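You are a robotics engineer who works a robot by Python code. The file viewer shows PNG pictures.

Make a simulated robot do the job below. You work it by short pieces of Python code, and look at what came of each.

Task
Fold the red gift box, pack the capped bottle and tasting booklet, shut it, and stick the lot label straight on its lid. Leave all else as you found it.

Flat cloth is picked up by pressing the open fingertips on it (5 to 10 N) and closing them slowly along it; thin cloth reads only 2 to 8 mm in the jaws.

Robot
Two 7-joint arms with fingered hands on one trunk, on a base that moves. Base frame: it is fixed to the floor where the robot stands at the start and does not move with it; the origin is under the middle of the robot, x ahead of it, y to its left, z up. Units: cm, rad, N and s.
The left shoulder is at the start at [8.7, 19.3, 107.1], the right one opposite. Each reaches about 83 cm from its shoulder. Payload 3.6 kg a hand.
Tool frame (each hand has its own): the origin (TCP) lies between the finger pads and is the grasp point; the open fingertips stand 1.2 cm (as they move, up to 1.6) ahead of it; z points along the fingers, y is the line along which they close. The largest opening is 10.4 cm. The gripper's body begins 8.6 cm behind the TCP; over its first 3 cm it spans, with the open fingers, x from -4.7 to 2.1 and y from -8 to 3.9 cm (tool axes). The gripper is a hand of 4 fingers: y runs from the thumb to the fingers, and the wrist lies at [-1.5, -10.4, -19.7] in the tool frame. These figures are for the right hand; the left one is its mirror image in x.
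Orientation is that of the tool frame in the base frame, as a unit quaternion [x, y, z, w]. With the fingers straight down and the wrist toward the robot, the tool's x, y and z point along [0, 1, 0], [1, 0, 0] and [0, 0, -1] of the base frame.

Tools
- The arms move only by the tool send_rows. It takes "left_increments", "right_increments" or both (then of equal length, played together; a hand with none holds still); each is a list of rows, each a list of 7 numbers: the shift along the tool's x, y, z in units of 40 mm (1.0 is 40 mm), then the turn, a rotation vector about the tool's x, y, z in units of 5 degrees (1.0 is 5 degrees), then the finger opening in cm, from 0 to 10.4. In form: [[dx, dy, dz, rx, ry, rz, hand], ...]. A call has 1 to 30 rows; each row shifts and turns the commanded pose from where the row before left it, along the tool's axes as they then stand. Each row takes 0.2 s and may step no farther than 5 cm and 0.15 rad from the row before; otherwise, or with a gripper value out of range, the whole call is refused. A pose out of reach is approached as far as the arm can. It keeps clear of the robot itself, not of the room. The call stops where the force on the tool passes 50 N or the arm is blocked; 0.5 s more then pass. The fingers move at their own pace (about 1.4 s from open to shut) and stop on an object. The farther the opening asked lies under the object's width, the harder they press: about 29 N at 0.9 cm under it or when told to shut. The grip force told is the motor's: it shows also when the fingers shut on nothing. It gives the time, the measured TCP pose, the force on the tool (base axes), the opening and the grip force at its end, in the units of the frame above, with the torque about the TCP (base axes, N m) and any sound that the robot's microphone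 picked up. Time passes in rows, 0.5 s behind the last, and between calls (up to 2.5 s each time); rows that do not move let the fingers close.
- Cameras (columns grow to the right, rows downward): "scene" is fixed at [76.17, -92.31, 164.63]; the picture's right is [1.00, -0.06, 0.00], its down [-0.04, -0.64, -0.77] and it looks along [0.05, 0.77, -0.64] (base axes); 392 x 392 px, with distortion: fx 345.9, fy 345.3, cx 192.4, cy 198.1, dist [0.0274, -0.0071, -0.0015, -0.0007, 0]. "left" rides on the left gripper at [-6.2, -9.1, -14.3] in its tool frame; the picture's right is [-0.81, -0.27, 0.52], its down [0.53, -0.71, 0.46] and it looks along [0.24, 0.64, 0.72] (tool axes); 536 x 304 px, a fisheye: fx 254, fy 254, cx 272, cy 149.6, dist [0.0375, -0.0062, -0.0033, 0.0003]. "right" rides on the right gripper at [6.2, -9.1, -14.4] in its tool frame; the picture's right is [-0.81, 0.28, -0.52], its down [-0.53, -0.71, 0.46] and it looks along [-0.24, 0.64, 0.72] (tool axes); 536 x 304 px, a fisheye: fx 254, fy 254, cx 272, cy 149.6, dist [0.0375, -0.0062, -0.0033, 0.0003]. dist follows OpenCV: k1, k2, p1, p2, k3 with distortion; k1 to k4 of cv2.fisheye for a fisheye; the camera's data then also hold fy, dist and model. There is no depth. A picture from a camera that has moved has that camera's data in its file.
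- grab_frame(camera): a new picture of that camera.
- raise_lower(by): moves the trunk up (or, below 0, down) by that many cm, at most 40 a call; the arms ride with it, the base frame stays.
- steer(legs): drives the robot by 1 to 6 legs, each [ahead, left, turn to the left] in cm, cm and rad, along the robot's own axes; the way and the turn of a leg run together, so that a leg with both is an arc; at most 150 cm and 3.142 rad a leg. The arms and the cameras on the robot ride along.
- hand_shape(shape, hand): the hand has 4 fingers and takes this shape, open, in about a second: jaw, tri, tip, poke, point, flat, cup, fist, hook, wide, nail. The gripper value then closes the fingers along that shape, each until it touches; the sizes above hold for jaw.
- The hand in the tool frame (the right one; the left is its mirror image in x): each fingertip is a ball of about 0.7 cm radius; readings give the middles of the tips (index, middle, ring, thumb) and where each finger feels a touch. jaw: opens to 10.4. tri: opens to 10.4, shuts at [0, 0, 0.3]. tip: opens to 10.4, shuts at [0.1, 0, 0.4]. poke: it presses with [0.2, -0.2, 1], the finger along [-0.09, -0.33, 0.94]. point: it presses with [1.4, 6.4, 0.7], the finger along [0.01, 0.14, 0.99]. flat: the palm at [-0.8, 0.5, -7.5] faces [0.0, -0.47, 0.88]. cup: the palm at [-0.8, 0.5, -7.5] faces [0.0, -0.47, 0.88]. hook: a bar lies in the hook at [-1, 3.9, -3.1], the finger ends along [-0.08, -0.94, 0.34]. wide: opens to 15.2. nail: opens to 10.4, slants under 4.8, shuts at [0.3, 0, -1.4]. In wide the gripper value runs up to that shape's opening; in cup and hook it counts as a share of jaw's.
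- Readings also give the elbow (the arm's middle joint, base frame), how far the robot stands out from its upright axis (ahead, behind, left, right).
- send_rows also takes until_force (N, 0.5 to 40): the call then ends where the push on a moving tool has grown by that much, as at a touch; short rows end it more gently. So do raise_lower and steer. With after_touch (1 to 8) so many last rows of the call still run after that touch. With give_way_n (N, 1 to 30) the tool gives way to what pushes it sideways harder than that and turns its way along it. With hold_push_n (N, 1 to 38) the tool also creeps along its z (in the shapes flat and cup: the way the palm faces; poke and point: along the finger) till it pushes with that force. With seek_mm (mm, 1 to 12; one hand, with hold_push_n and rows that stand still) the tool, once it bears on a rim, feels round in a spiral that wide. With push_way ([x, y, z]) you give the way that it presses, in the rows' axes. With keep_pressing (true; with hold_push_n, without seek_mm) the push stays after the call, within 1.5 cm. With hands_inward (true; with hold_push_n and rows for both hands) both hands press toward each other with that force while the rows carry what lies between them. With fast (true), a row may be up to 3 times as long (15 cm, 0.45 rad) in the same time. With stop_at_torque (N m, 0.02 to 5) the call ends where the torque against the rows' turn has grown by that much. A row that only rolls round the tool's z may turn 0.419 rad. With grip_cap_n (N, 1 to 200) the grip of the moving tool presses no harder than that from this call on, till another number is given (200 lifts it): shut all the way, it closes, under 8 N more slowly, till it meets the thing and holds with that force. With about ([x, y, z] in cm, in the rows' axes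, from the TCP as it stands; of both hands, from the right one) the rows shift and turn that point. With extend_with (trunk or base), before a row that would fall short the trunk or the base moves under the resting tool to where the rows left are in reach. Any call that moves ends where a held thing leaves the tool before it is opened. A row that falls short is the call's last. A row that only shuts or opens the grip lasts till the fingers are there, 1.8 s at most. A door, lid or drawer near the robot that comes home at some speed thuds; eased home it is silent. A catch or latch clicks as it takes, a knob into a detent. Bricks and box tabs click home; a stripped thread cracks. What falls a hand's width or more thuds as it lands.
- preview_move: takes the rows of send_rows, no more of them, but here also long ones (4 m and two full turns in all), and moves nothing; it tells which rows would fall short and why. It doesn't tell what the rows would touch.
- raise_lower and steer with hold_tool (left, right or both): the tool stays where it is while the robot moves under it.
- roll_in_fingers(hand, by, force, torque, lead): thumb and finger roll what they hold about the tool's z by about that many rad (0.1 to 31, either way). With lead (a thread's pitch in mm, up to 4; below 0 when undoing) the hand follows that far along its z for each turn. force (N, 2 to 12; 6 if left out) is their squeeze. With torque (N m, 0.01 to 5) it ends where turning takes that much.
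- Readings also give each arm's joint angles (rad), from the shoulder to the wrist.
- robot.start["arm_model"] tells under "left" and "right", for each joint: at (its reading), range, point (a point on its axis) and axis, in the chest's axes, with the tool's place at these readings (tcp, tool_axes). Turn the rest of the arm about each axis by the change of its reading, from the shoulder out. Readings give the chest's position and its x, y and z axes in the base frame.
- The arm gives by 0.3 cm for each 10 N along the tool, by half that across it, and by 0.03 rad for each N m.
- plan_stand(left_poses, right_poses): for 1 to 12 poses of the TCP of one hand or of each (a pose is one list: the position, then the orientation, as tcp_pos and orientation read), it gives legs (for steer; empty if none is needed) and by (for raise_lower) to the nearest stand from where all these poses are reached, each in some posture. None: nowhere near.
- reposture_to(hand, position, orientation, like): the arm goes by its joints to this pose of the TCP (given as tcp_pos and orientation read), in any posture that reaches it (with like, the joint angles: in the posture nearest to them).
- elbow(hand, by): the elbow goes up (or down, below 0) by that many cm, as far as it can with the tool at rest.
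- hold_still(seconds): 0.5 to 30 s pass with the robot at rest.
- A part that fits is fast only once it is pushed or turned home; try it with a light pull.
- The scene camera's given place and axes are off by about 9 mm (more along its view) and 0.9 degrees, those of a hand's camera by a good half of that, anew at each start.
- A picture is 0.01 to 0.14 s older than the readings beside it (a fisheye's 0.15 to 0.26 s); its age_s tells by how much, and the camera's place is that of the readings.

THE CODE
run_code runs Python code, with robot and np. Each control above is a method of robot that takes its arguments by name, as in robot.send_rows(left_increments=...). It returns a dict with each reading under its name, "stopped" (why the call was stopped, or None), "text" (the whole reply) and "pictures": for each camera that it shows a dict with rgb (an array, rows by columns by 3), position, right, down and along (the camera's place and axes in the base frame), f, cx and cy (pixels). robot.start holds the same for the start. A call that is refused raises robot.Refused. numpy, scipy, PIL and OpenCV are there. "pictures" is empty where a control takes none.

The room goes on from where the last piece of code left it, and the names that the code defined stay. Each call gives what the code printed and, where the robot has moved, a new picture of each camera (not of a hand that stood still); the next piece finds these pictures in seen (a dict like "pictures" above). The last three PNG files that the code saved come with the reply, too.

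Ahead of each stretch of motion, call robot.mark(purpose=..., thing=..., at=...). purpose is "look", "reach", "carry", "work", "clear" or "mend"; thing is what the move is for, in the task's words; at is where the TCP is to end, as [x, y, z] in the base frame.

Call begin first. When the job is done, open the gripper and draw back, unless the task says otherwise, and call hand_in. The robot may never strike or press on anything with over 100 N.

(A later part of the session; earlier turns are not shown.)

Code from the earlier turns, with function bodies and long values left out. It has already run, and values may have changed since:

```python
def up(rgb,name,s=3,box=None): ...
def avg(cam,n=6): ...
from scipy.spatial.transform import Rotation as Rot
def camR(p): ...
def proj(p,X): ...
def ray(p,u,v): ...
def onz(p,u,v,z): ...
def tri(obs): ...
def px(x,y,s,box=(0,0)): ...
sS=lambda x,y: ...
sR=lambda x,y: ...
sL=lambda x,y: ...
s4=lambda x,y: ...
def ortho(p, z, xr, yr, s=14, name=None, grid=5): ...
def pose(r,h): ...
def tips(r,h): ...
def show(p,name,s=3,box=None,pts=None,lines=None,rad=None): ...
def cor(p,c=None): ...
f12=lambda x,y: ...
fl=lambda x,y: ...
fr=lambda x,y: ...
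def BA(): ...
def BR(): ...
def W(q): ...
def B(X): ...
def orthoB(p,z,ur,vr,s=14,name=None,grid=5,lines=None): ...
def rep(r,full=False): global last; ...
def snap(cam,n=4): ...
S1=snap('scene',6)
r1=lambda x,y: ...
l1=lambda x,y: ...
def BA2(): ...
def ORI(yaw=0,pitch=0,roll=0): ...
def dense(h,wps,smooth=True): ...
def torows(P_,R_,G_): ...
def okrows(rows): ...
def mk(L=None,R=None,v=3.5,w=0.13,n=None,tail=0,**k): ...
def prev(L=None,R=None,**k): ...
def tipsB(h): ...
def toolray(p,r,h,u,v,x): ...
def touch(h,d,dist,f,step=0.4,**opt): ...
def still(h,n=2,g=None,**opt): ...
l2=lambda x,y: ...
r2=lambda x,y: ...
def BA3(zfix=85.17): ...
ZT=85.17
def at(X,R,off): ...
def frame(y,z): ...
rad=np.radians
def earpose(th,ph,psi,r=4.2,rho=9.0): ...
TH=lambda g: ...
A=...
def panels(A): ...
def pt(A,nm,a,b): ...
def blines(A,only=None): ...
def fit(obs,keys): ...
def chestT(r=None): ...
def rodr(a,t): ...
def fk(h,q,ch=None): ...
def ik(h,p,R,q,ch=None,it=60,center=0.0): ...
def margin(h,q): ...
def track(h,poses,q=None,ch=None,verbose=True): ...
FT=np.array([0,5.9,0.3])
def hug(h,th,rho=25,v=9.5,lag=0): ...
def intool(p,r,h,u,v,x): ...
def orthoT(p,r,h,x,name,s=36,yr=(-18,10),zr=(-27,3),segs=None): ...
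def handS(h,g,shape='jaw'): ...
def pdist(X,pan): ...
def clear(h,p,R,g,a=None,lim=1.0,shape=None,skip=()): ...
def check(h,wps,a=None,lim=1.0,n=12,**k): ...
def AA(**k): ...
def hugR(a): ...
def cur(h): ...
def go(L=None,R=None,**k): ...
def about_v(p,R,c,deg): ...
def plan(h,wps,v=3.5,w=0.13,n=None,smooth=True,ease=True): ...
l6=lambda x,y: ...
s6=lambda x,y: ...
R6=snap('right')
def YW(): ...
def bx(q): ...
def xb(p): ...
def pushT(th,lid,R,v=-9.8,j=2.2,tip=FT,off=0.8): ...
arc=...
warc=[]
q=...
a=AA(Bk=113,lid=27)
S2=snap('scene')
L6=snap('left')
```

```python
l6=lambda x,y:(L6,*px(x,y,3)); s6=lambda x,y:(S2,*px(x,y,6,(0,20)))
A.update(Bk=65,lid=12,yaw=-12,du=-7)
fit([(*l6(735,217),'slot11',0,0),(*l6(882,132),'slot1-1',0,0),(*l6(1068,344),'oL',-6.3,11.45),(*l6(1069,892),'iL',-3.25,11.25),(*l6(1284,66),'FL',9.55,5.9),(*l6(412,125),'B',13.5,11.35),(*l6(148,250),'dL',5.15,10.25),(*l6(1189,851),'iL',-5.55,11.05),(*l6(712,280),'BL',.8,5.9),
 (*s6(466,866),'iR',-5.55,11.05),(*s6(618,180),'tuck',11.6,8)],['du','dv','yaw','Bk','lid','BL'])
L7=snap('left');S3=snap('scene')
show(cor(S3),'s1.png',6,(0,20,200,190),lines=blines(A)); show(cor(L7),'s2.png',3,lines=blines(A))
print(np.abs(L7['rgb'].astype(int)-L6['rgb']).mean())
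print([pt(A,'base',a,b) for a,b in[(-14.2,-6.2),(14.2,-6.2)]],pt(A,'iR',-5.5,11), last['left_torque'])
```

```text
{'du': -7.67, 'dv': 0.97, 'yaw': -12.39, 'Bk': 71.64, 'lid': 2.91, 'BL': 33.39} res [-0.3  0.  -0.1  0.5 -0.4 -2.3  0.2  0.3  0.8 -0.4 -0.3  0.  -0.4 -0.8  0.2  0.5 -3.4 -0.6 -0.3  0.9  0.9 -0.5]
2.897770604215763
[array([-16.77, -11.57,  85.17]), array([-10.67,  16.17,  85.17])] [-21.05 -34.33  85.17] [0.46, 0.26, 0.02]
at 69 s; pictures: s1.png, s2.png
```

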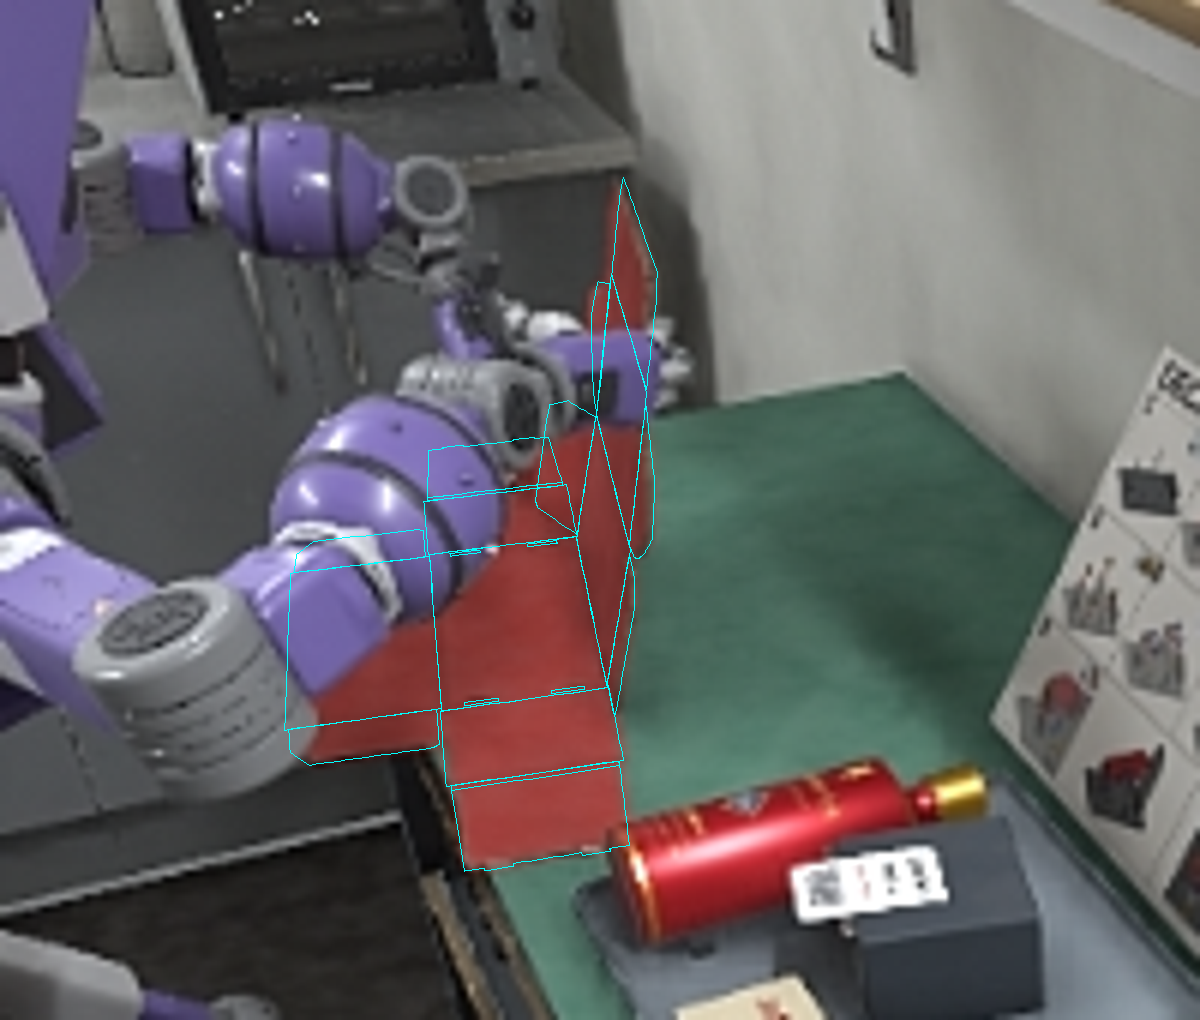

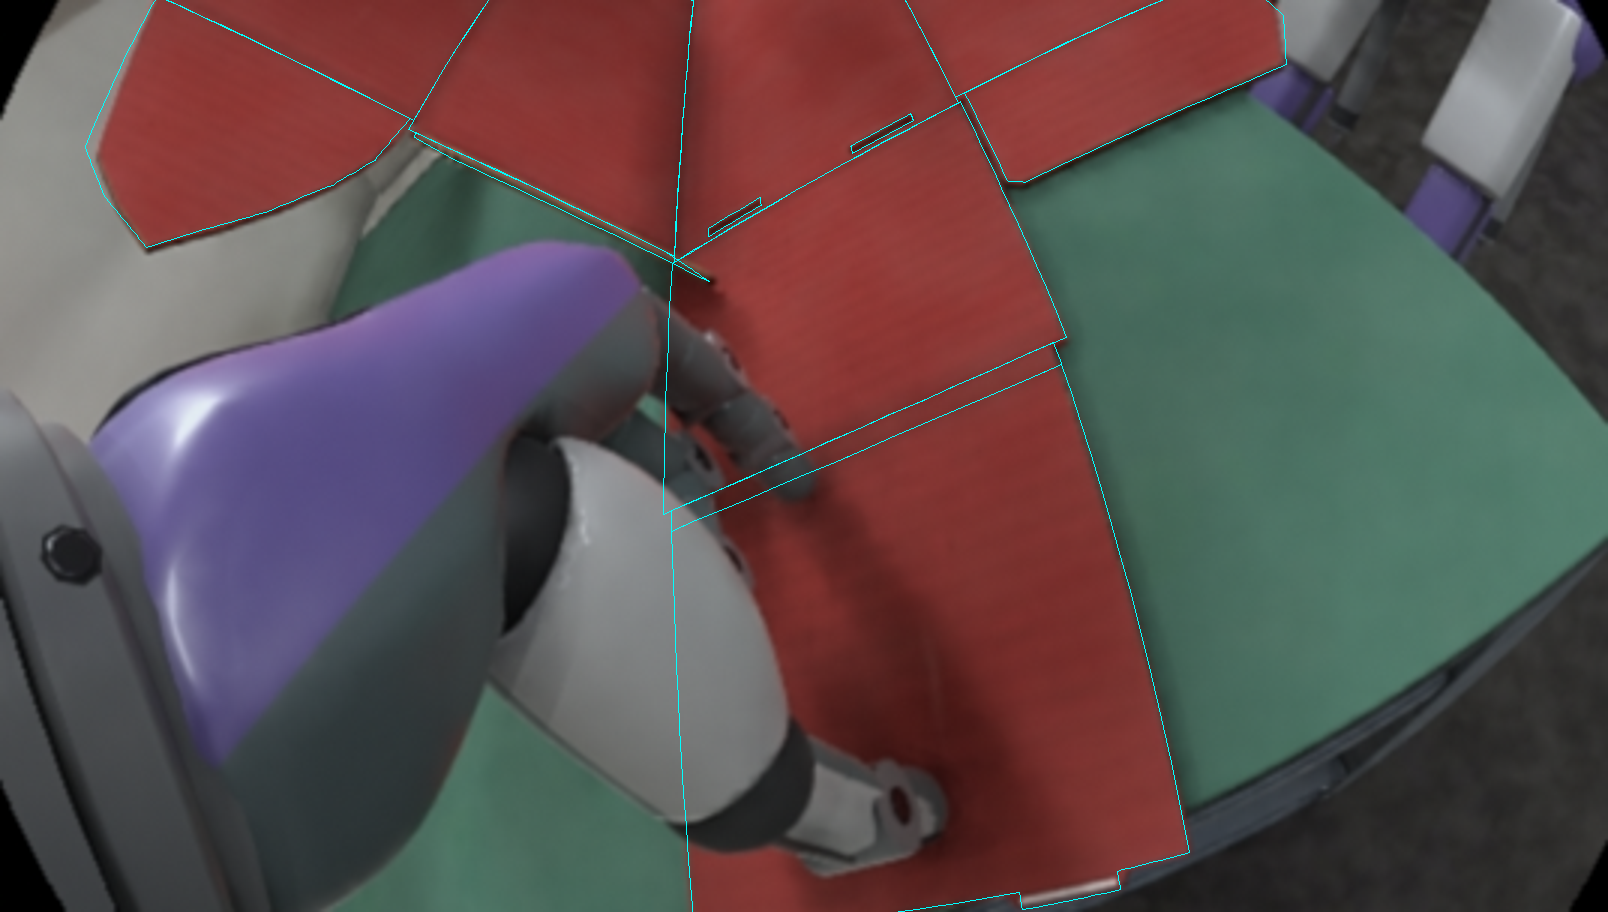

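```python
print(last['left_fingertips'],[xb(t) for t in tipsB('left')[[0,3]]])
def tq(h): return BR().inv().apply(last[h+'_torque'])
print(tq('left'))
p,R=cur('left'); Q=Rot.from_rotvec([rad(2.5),0,0]); c=p+R.apply([-0.3,-5,1.1])
print('index moves',(c+Q.apply(p+R.apply([0,4.8,1.1])-c))-(p+R.apply([0,4.8,1.1])))
r=go(L=[(c+Q.apply(p-c),Q*R)],n=3,tail=4,hold_push_n=20,keep_pressing=True,mark=('mend','red gift box'))
print(tq('left'),last['left_fingertips'],[xb(t) for t in tipsB('left')[[0,3]]])
```

```text
[[-0.08, 4.36, 0.39], [0.77, -0.4, -4.91], [2.5, -0.68, -5.58], [0.02, -4.43, 0.34]] [array([ 1.24, 26.72, 86.  ]), array([-0.54, 35.33, 86.03])]
[0.53 0.04 0.02]
index moves [ 0.    0.   -0.43]
t 71.4 stopped: None
left B [-0.65 31.23 86.29] z [ 0.    0.01 -1.  ] y [ 0.   -1.   -0.01] F [-1.38  5.06 19.3 ] w 7.16 g 0.0 q [-0.658, 1.991, 1.1, 1.459, 2.361, -1.271, -1.449]
right B [ -0.37 -11.18 111.99] z [ 0.11  0.99 -0.02] y [ 0.95 -0.11 -0.3 ] F [ 0.72 -0.34 -0.1 ] w 10.39 g 0.1 q [2.477, 1.353, -1.653, 2.204, 1.712, -0.332, 1.845]
  | left_mean force: [-2.94, 4.21, 20.28]
  | left_still pressing with: 20
  | left_touch: [[-0.17, 4.91, 1.02], -, -, [-0.45, -5.28, 1.08]]
  | right_mean force: [0.8, -0.14, -0.2]
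  | right_touch: [[0.7, 4.21, -2.5], -, -, -]
  | left joints allow a turn about the tool's z of: [1.92, -3.84]
[-0.52  0.02 -0.03] [[0.06, 4.54, 0.38], [0.77, -0.4, -4.91], [2.5, -0.68, -5.58], [0.0, -4.61, 0.31]] [array([ 1.4 , 26.65, 85.88]), array([-0.63, 35.57, 86.01])]
at 71 s; pictures: scene
```

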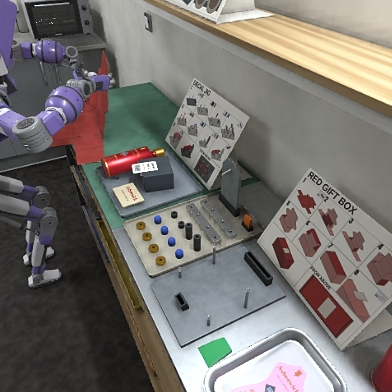

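```python
p,R=cur('left'); Q=Rot.from_rotvec([rad(-1.0),0,0])
r=go(L=[(p,Q*R)],n=1,tail=2,hold_push_n=20,keep_pressing=True,mark=('mend','red gift box')); print(tq('left'))
arc=[(80,6,frame([.95,.12,-.25],[-.15,1,-.1]),2.8,1.3),(95,10,frame([.8,.45,-.2],[-.5,.75,-.35]),2.8,1.4),(108,12,frame([.66,.68,-.1],[-.6,.55,-.55]),2.8,1.4)]
q=None; warc=[]
for th,lid,R,j,off in arc:
    R=YW()*R; p,a=pushT(th,lid,R,j=j,off=off,v=-9.5); warc.append((p,R,10.4)); q=track('right',[(p,R)],q); print(clear('right',p,R,10.4,a))
prev(R=warc,v=2)
```

```text
t 72.5 stopped: None
left B [-0.55 31.23 86.44] z [ 0.  0. -1.] y [ 0. -1. -0.] F [-0.92  2.75 21.3 ] w 7.65 g 0.0 q [-0.658, 1.991, 1.1, 1.459, 2.365, -1.269, -1.449]
right B [ -0.38 -11.2  111.99] z [ 0.11  0.99 -0.02] y [ 0.95 -0.11 -0.3 ] F [-0.13 -0.05  0.1 ] w 10.04 g 0.0 q [2.477, 1.353, -1.653, 2.204, 1.712, -0.332, 1.845]
  | left_mean force: [-2.35, 2.74, 20.47]
  | left_still pressing with: 20
  | left_touch: [[-0.2, 4.92, 1.11], -, -, [-0.33, -5.11, 1.1]]
  | right_mean force: [0.46, 0.09, -0.33]
  | right_touch: [[0.79, 4.1, -2.61], -, -, -]
  | left joints allow a turn about the tool's z of: [1.92, -3.84]
[-0.06  0.06 -0.01]
right [ -5.16 -10.33 112.44] err 0.00 margin 0.18 [ 2.02  1.41 -1.07  2.33  1.65 -0.51  1.87] elbow [-35.54 -49.64 107.24] wrist [-16.93 -29.08 115.58]
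{'lid:ringtip': -0.2, 'lid:ring': 0.1, 'dR:ringtip': 0.5, 'dR:ring': 0.7, 'tuck:ringtip': -0.3, 'tuck:indextip': -0.0, 'tuck:index': 0.1, 'tuck:middletip': 0.3, 'tuck:ring': 0.4}
right [-12.44 -10.8  112.39] err 0.00 margin 0.32 [ 1.75  1.3  -0.59  2.19  2.21 -1.01  1.17] elbow [-33.1  -48.9  105.18] wrist [-15.67 -31.45 120.36]
{'lid:ringtip': 0.3, 'tuck:ringtip': 0.2, 'tuck:middletip': 0.3, 'tuck:indextip': 0.7}
right [-17.92 -10.87 110.07] err 0.00 margin 0.27 [ 1.55  1.14 -0.27  2.24  2.2  -1.29  0.95] elbow [-30.29 -47.33 101.3 ] wrist [-17.02 -30.49 120.76]
{'lid:ringtip': 0.6, 'tuck:middletip': 0.4, 'tuck:ringtip': 0.6, 'tuck:indextip': 0.7}
11 rows: every row is in reach
right fingertips at the last pose, as now bent (base frame): [[31.3, 56.6, 109.9], [32.4, 56.7, 108.4], [33.4, 55.9, 107.3], [25.6, 47.1, 110.5]]
at 72 s; pictures: scene, right, left
```

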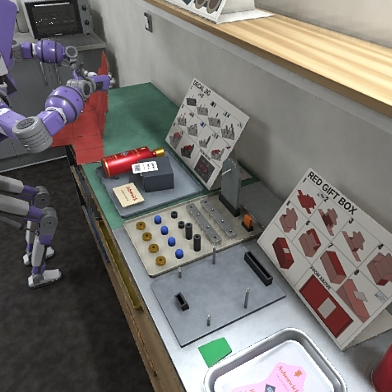

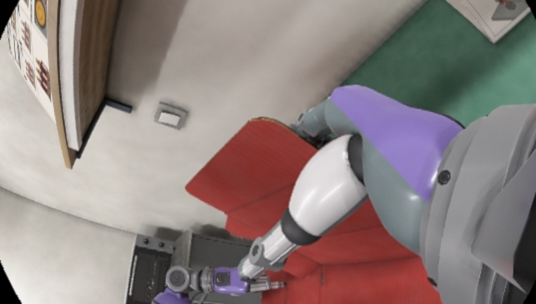

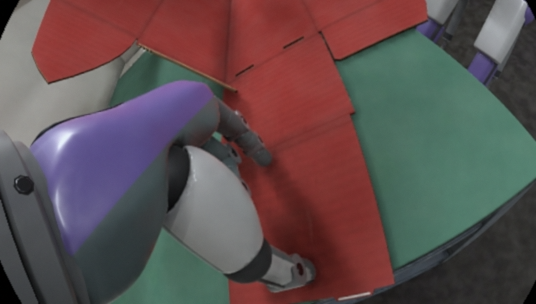

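```python
r=go(R=warc,v=1.8,w=0.1,tail=3,mark=('work','red gift box')); print(tq('left'))
a=AA(Bk=105,lid=12)
S2=snap('scene'); L6=snap('left'); show(cor(S2),'s1.png',6,(0,20,200,190),lines=blines(a)); show(cor(L6),'s2.png',3,lines=blines(a))
```

```text
t 76.4 stopped: None
left B [-0.56 31.21 86.44] z [ 0.01  0.   -1.  ] y [-0. -1. -0.] F [-1.02  3.24 19.7 ] w 7.58 g 0.0 q [-0.66, 1.991, 1.101, 1.457, 2.368, -1.272, -1.454]
right B [-18.1  -10.67 110.12] z [-0.47  0.68 -0.56] y [ 0.85  0.52 -0.08] F [ 0.1  -0.27  2.2 ] w 10.18 g 0.1 q [2.464, 1.414, -1.356, 2.255, 2.468, -1.002, 0.682]
  | left_mean force: [-2.1, 2.77, 19.69]
  | left_still pressing with: 20
  | left_touch: [[-0.21, 4.89, 1.1], -, -, [-0.45, -5.12, 1.04]]
  | right_mean force: [1.21, -0.23, 1.45]
  | right_touch: [[0.49, 4.71, 0.99], -, -, -]
  | right joints allow a turn about the tool's z of: [2.443, -0.524]
[-0.16  0.03 -0.13]
at 76 s; pictures: scene, right, s1.png, s2.png
```

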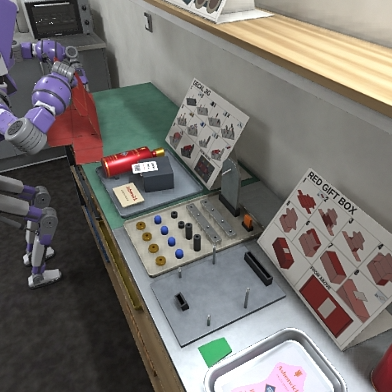

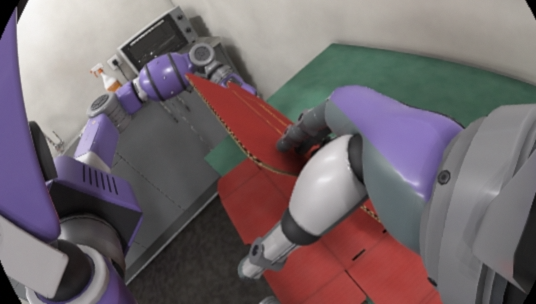

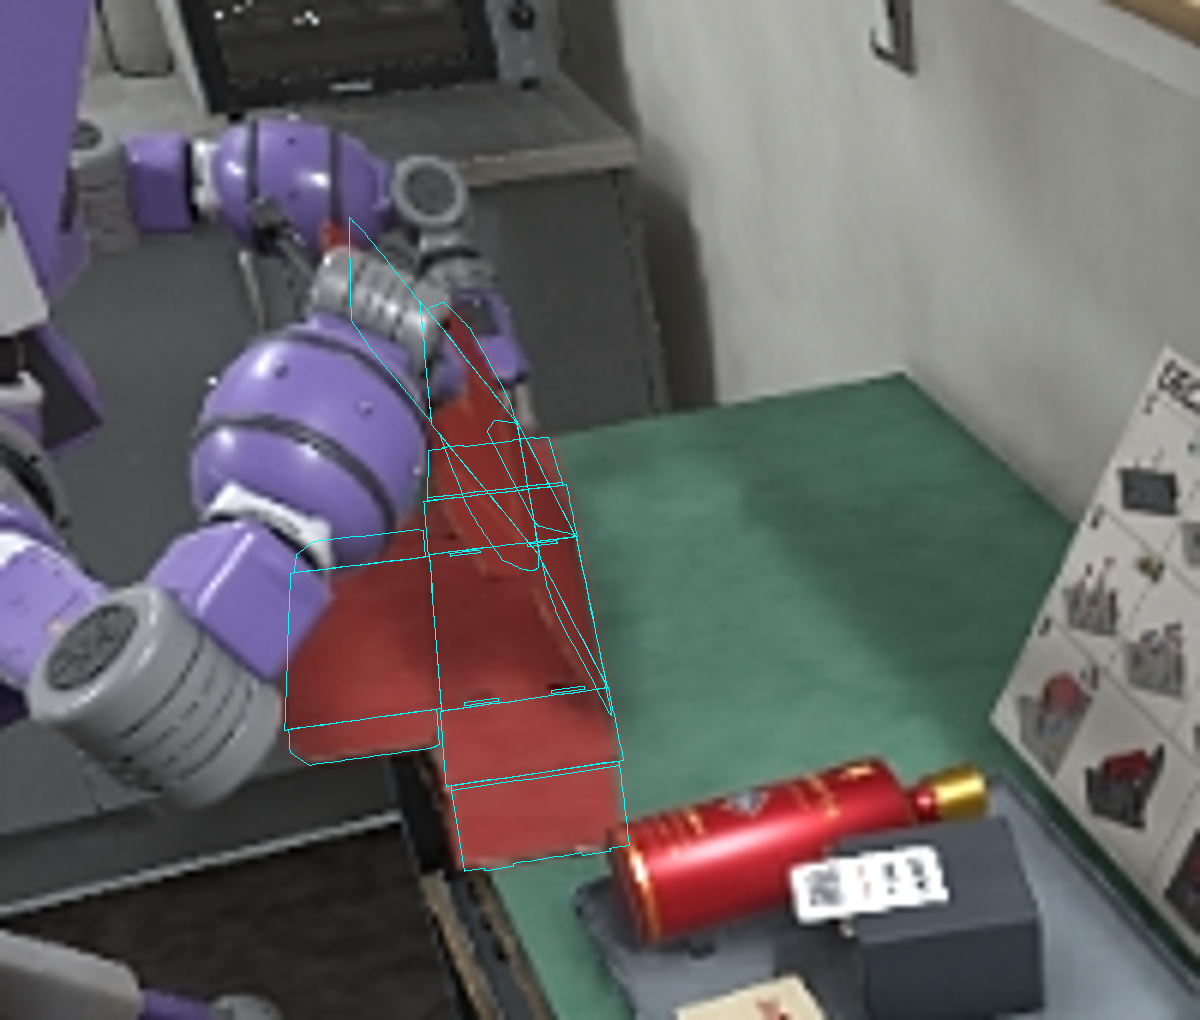

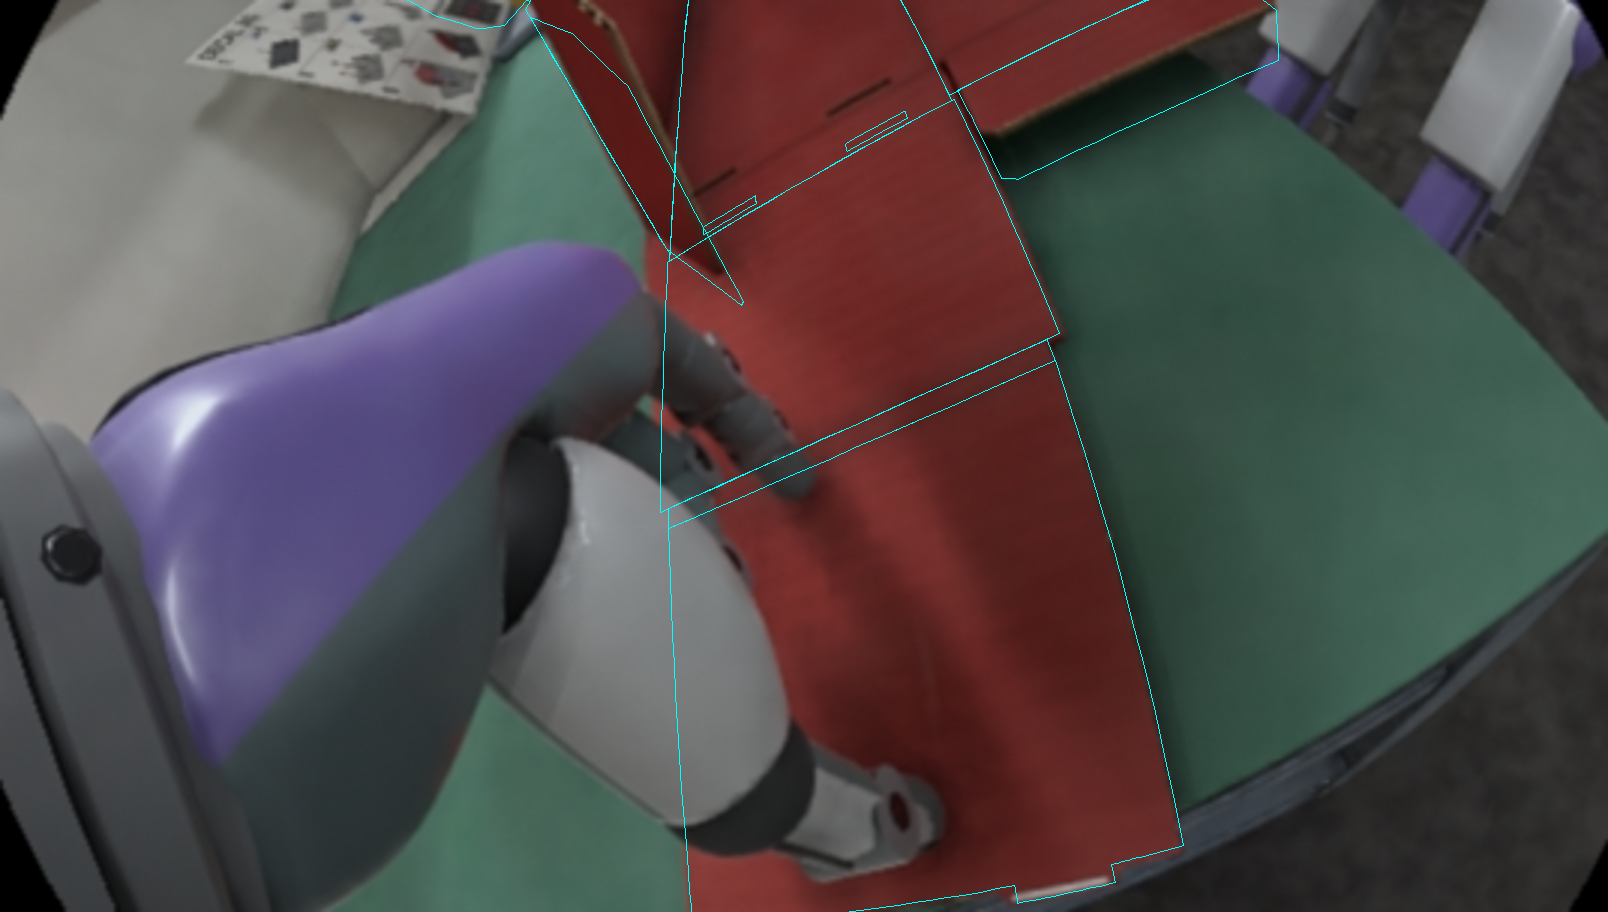

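```python
_panels=panels
A['roll']=0.
def panels(a):
    P=_panels(a)
    if a.get('roll',0):
        y=rad(a['yaw']); U=np.array([np.cos(y),np.sin(y),0]);V=np.array([-np.sin(y),np.cos(y),0]); c=np.array([a['du'],a['dv'],ZT])-14.2*V
        Q=Rot.from_rotvec(U*rad(a['roll']))
        P={k:(c+Q.apply(o-c),Q.apply(x),Q.apply(y_),ol) for k,(o,x,y_,ol) in P.items()}
    return P
R6=snap('right'); r6=lambda x,y:(R6,x,y)
A.update(Bk=110,lid=10,roll=2.5,oL=-8,sL=3,iL=3,oR=2.5)
fit([(*l6(712,182),'slot11',0,0),(*l6(859,96),'slot1-1',0,0),(*l6(1063,340),'oL',-6.3,11.45),(*l6(722,272),'BL',.35,5.5),(*l6(529,8),'BL',11.05,0),(*l6(1000,134),'FL',.8,5.9),
 (*s6(490,574),'dR',5.15,10.25),(*s6(328,226),'tuck',11.6,8),(*s6(535,552),'B',-13.5,11.35),(*s6(612,716),'BR',.35,5.5),(*r6(185,74),'tuck',11.6,8),(*r6(359,255),'slot-1-1',0,0)],['du','dv','Bk','lid','BL','roll','oL','tuck'])
show(cor(S2),'s1.png',6,(0,20,200,190),lines=blines(A)); show(cor(L6),'s2.png',3,lines=blines(A)); show(cor(R6),'s3.png',3,lines=blines(A))
```

```text
{'du': -7.8, 'dv': 0.74, 'Bk': 107.94, 'lid': 12.02, 'BL': 35.25, 'roll': 2.65, 'oL': -14.0, 'tuck': 0.74} res [ -0.4   2.2   0.1   1.6   1.5  -0.5   0.4   0.7  -1.3 -11.6  -0.4   0.1   0.4   0.6  -0.5  -1.1  -0.4   2.1  -0.1   0.7   0.1   0.1   2.6   1.3]
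at 76 s; pictures: s1.png, s2.png, s3.png
```

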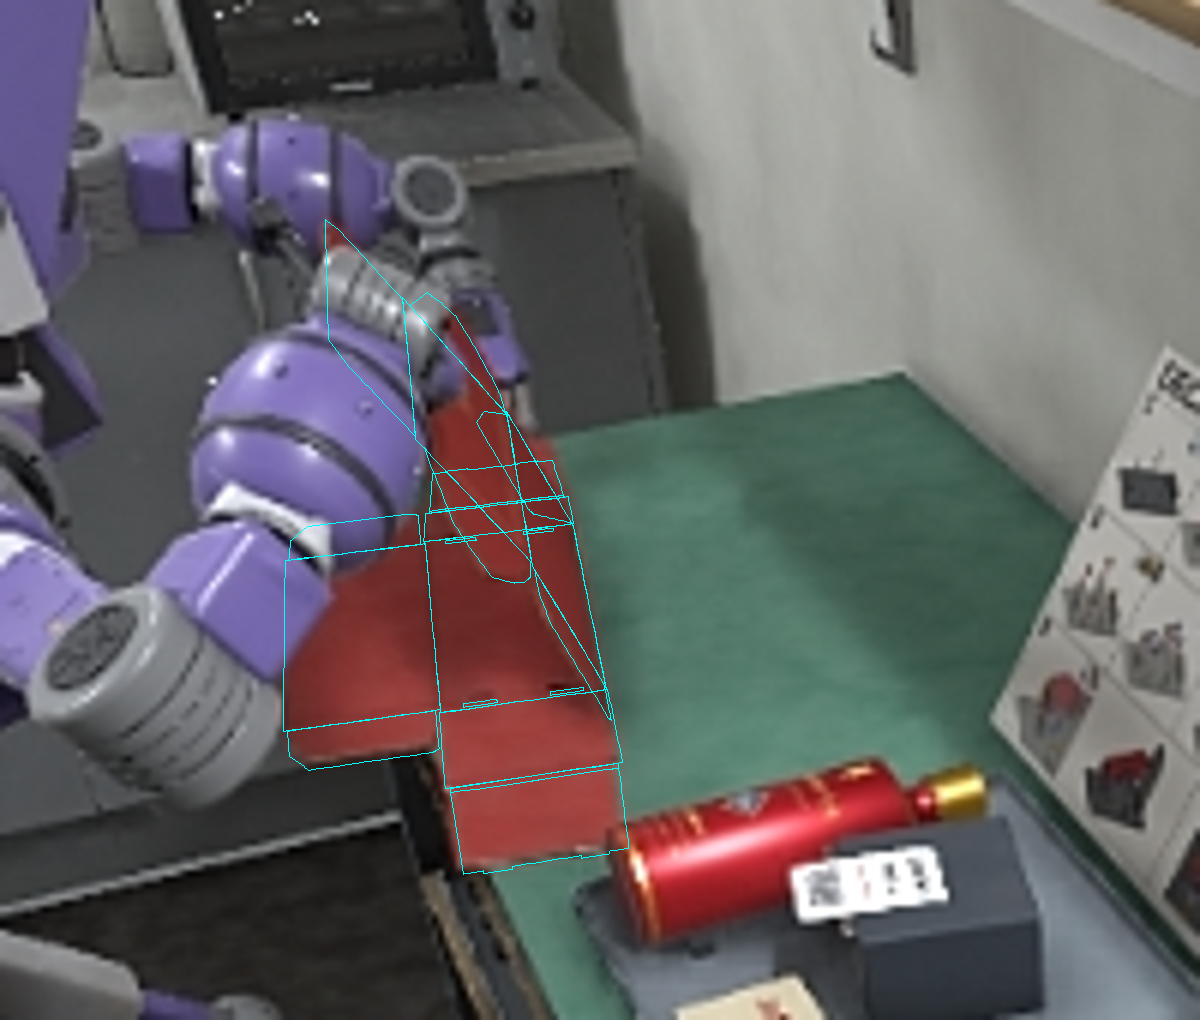

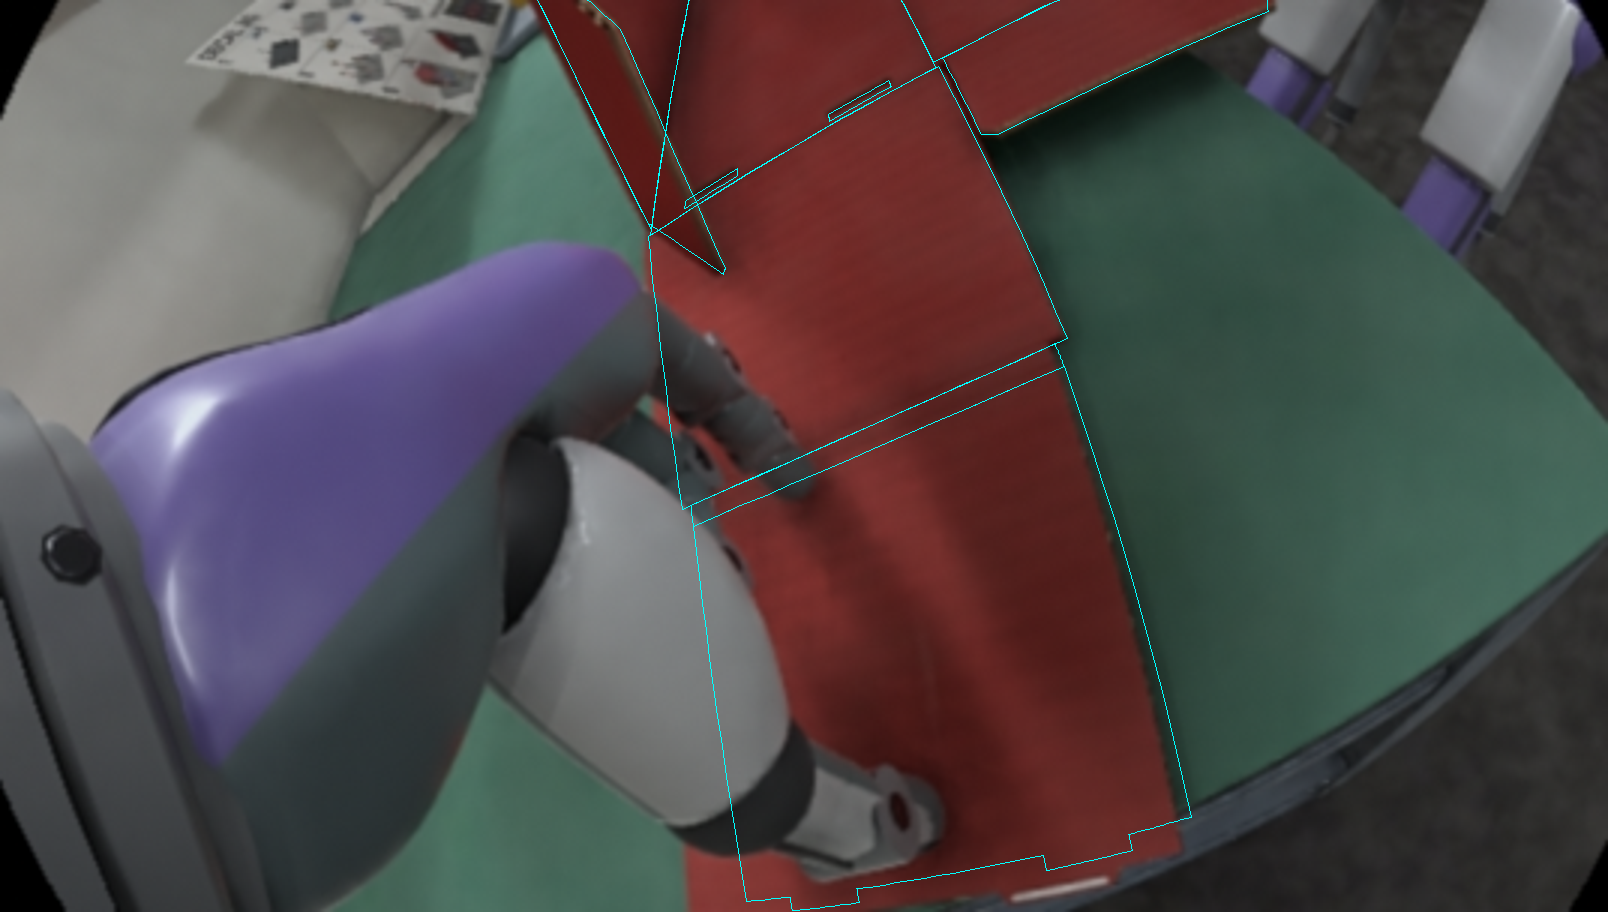

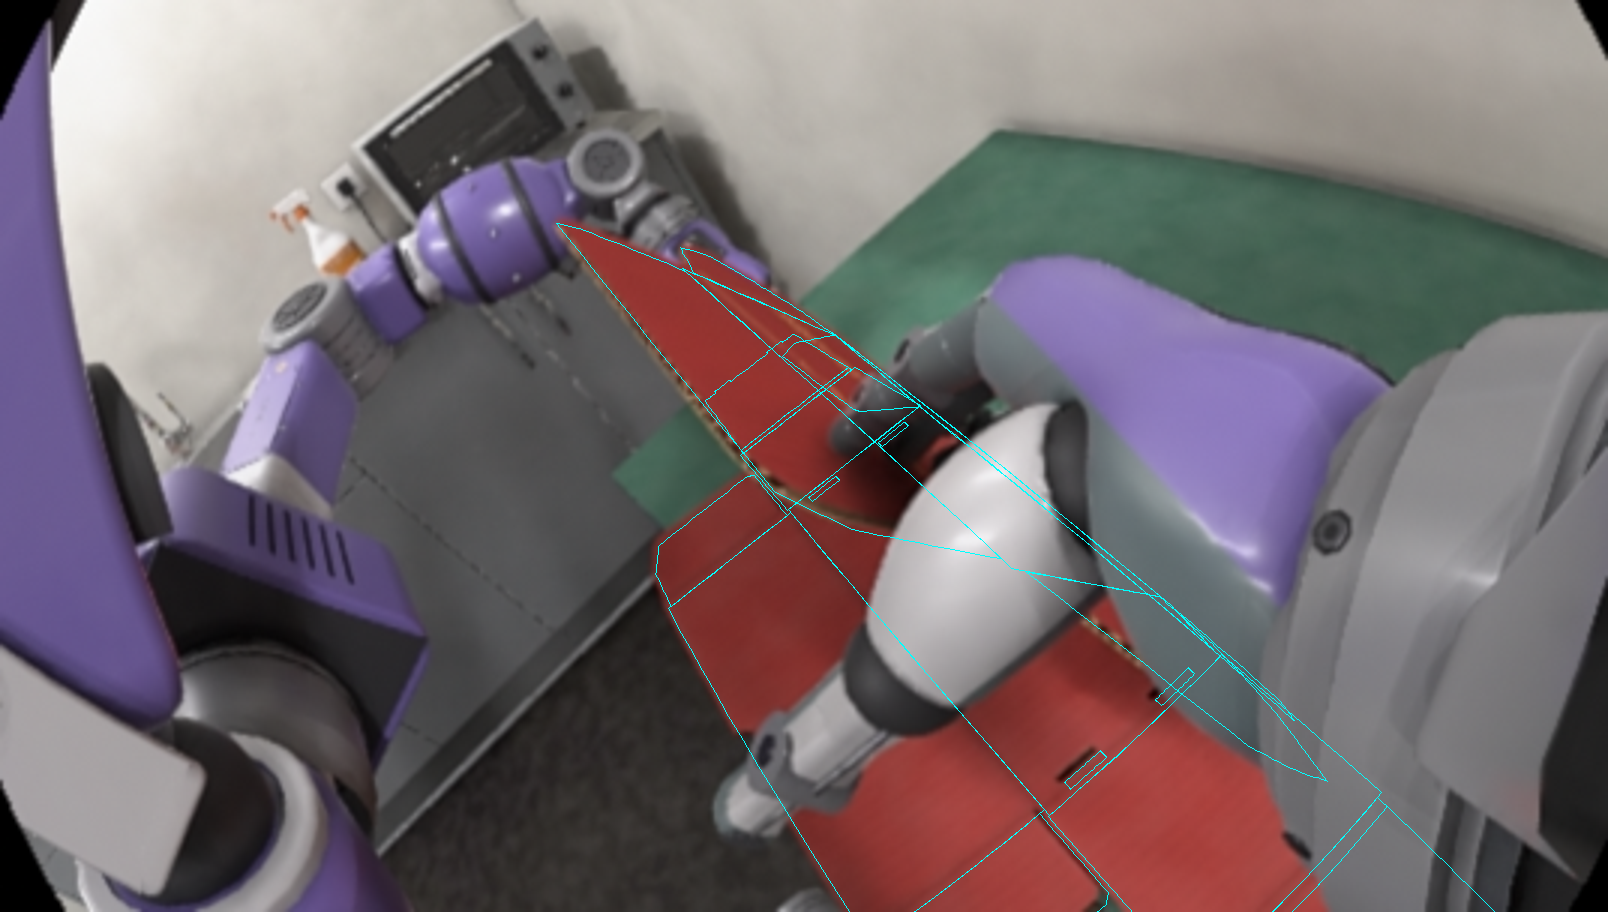

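```python
def pushT(th,lid,R,v=-9.8,j=2.2,tip=FT,off=0.8,**k):
    a=AA(Bk=th,lid=lid,**k); o,x,y,_=panels(a)['tuck']; n=np.cross(y,x); return at(o+v*x+j*y-off*n,R,tip),a
IT=np.array([0.65,5.8,0.3]); 
t=tipsB('right')[0]; o,x,y,_=panels(A)['tuck']; print('index on tuck',(t-o)@x,(t-o)@y,(t-o)@np.cross(y,x))
arc=[(117,16,4.3,frame([.55,.8,-.0],[-.6,.42,-.66])),(126,20,6,frame([.45,.88,.05],[-.58,.35,-.74]))]
q=None; warc=[]
for th,lid,ro,R in arc:
    R=YW()*R; p,a=pushT(th,lid,R,j=(t-o)@y,off=-(t-o)@np.cross(y,x),v=(t-o)@x,tip=IT,roll=ro); warc.append((p,R,10.4)); q=track('right',[(p,R)],q); print(clear('right',p,R,10.4,a),pt(a,'tuck',-10,8),pt(a,'tuck',10,8))
prev(R=warc,v=2)
r=go(R=warc,v=1.5,w=0.08,tail=3,mark=('work','red gift box')); print(tq('left'))
S2=snap('scene'); L6=snap('left');R6=snap('right'); show(cor(S2),'s1.png',6,(0,20,200,190),lines=blines(a)); show(cor(L6),'s2.png',3,lines=blines(a)); show(cor(R6),'s3.png',3,lines=blines(a))
```

```text
index on tuck -8.17498996147832 3.635242865313165 -0.7191209370278473
right [-22.57 -11.35 107.19] err 0.00 margin 0.15 [ 1.92  1.45 -0.81  2.36  2.48 -1.09  0.47] elbow [-36.98 -49.95 107.51] wrist [-19.62 -29.96 119.24]
{'lid:ringtip': 0.1, 'tuck:middletip': -0.3, 'tuck:indextip': -0.0, 'tuck:ringtip': -0.0} [-22.65  -8.14 110.01] [-18.37  11.34 111.51]
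right [-25.84 -11.24 103.58] err 0.00 margin 0.03 [ 1.73  1.54 -0.69  2.49  2.5  -1.03  0.26] elbow [-39.6  -50.32 107.78] wrist [-21.97 -29.08 116.51]
{'lid:ringtip': -0.2, 'tuck:middletip': -0.4, 'tuck:ringtip': -0.3, 'tuck:indextip': -0.0} [-27.04  -7.46 105.72] [-22.77  11.97 107.81]
7 rows: every row is in reach
right fingertips at the last pose, as now bent (base frame): [[22.8, 53.2, 103.9], [24.3, 53.7, 102.9], [25.8, 53.4, 102.0], [20.6, 42.4, 103.1]]
t 79.2 stopped: None
left B [-0.65 31.23 86.31] z [ 0.  0. -1.] y [-0. -1. -0.] F [-0.95  1.99 20.3 ] w 7.64 g 0.0 q [-0.66, 1.993, 1.101, 1.456, 2.368, -1.274, -1.457]
right B [-25.86 -11.28 103.58] z [-0.49  0.46 -0.74] y [0.64 0.77 0.05] F [1.19 0.66 1.7 ] w 10.05 g 0.1 q [2.358, 1.546, -1.332, 2.478, 2.515, -1.026, 0.236]
  | left_mean force: [-1.53, 1.74, 19.91]
  | left_still pressing with: 20
  | left_touch: [[-0.21, 4.88, 1.16], -, -, [-0.46, -5.13, 1.08]]
  | right_mean force: [1.2, 1.07, 1.35]
  | right_touch: [[0.49, 4.71, 1.11], [-1.56, 6.26, 1.18], -, -]
  | right joints allow a turn about the tool's z of: [0.175, -3.665]
[-0.13  0.06 -0.2 ]
at 80 s; pictures: scene, right, s1.png, s2.png, s3.png
```

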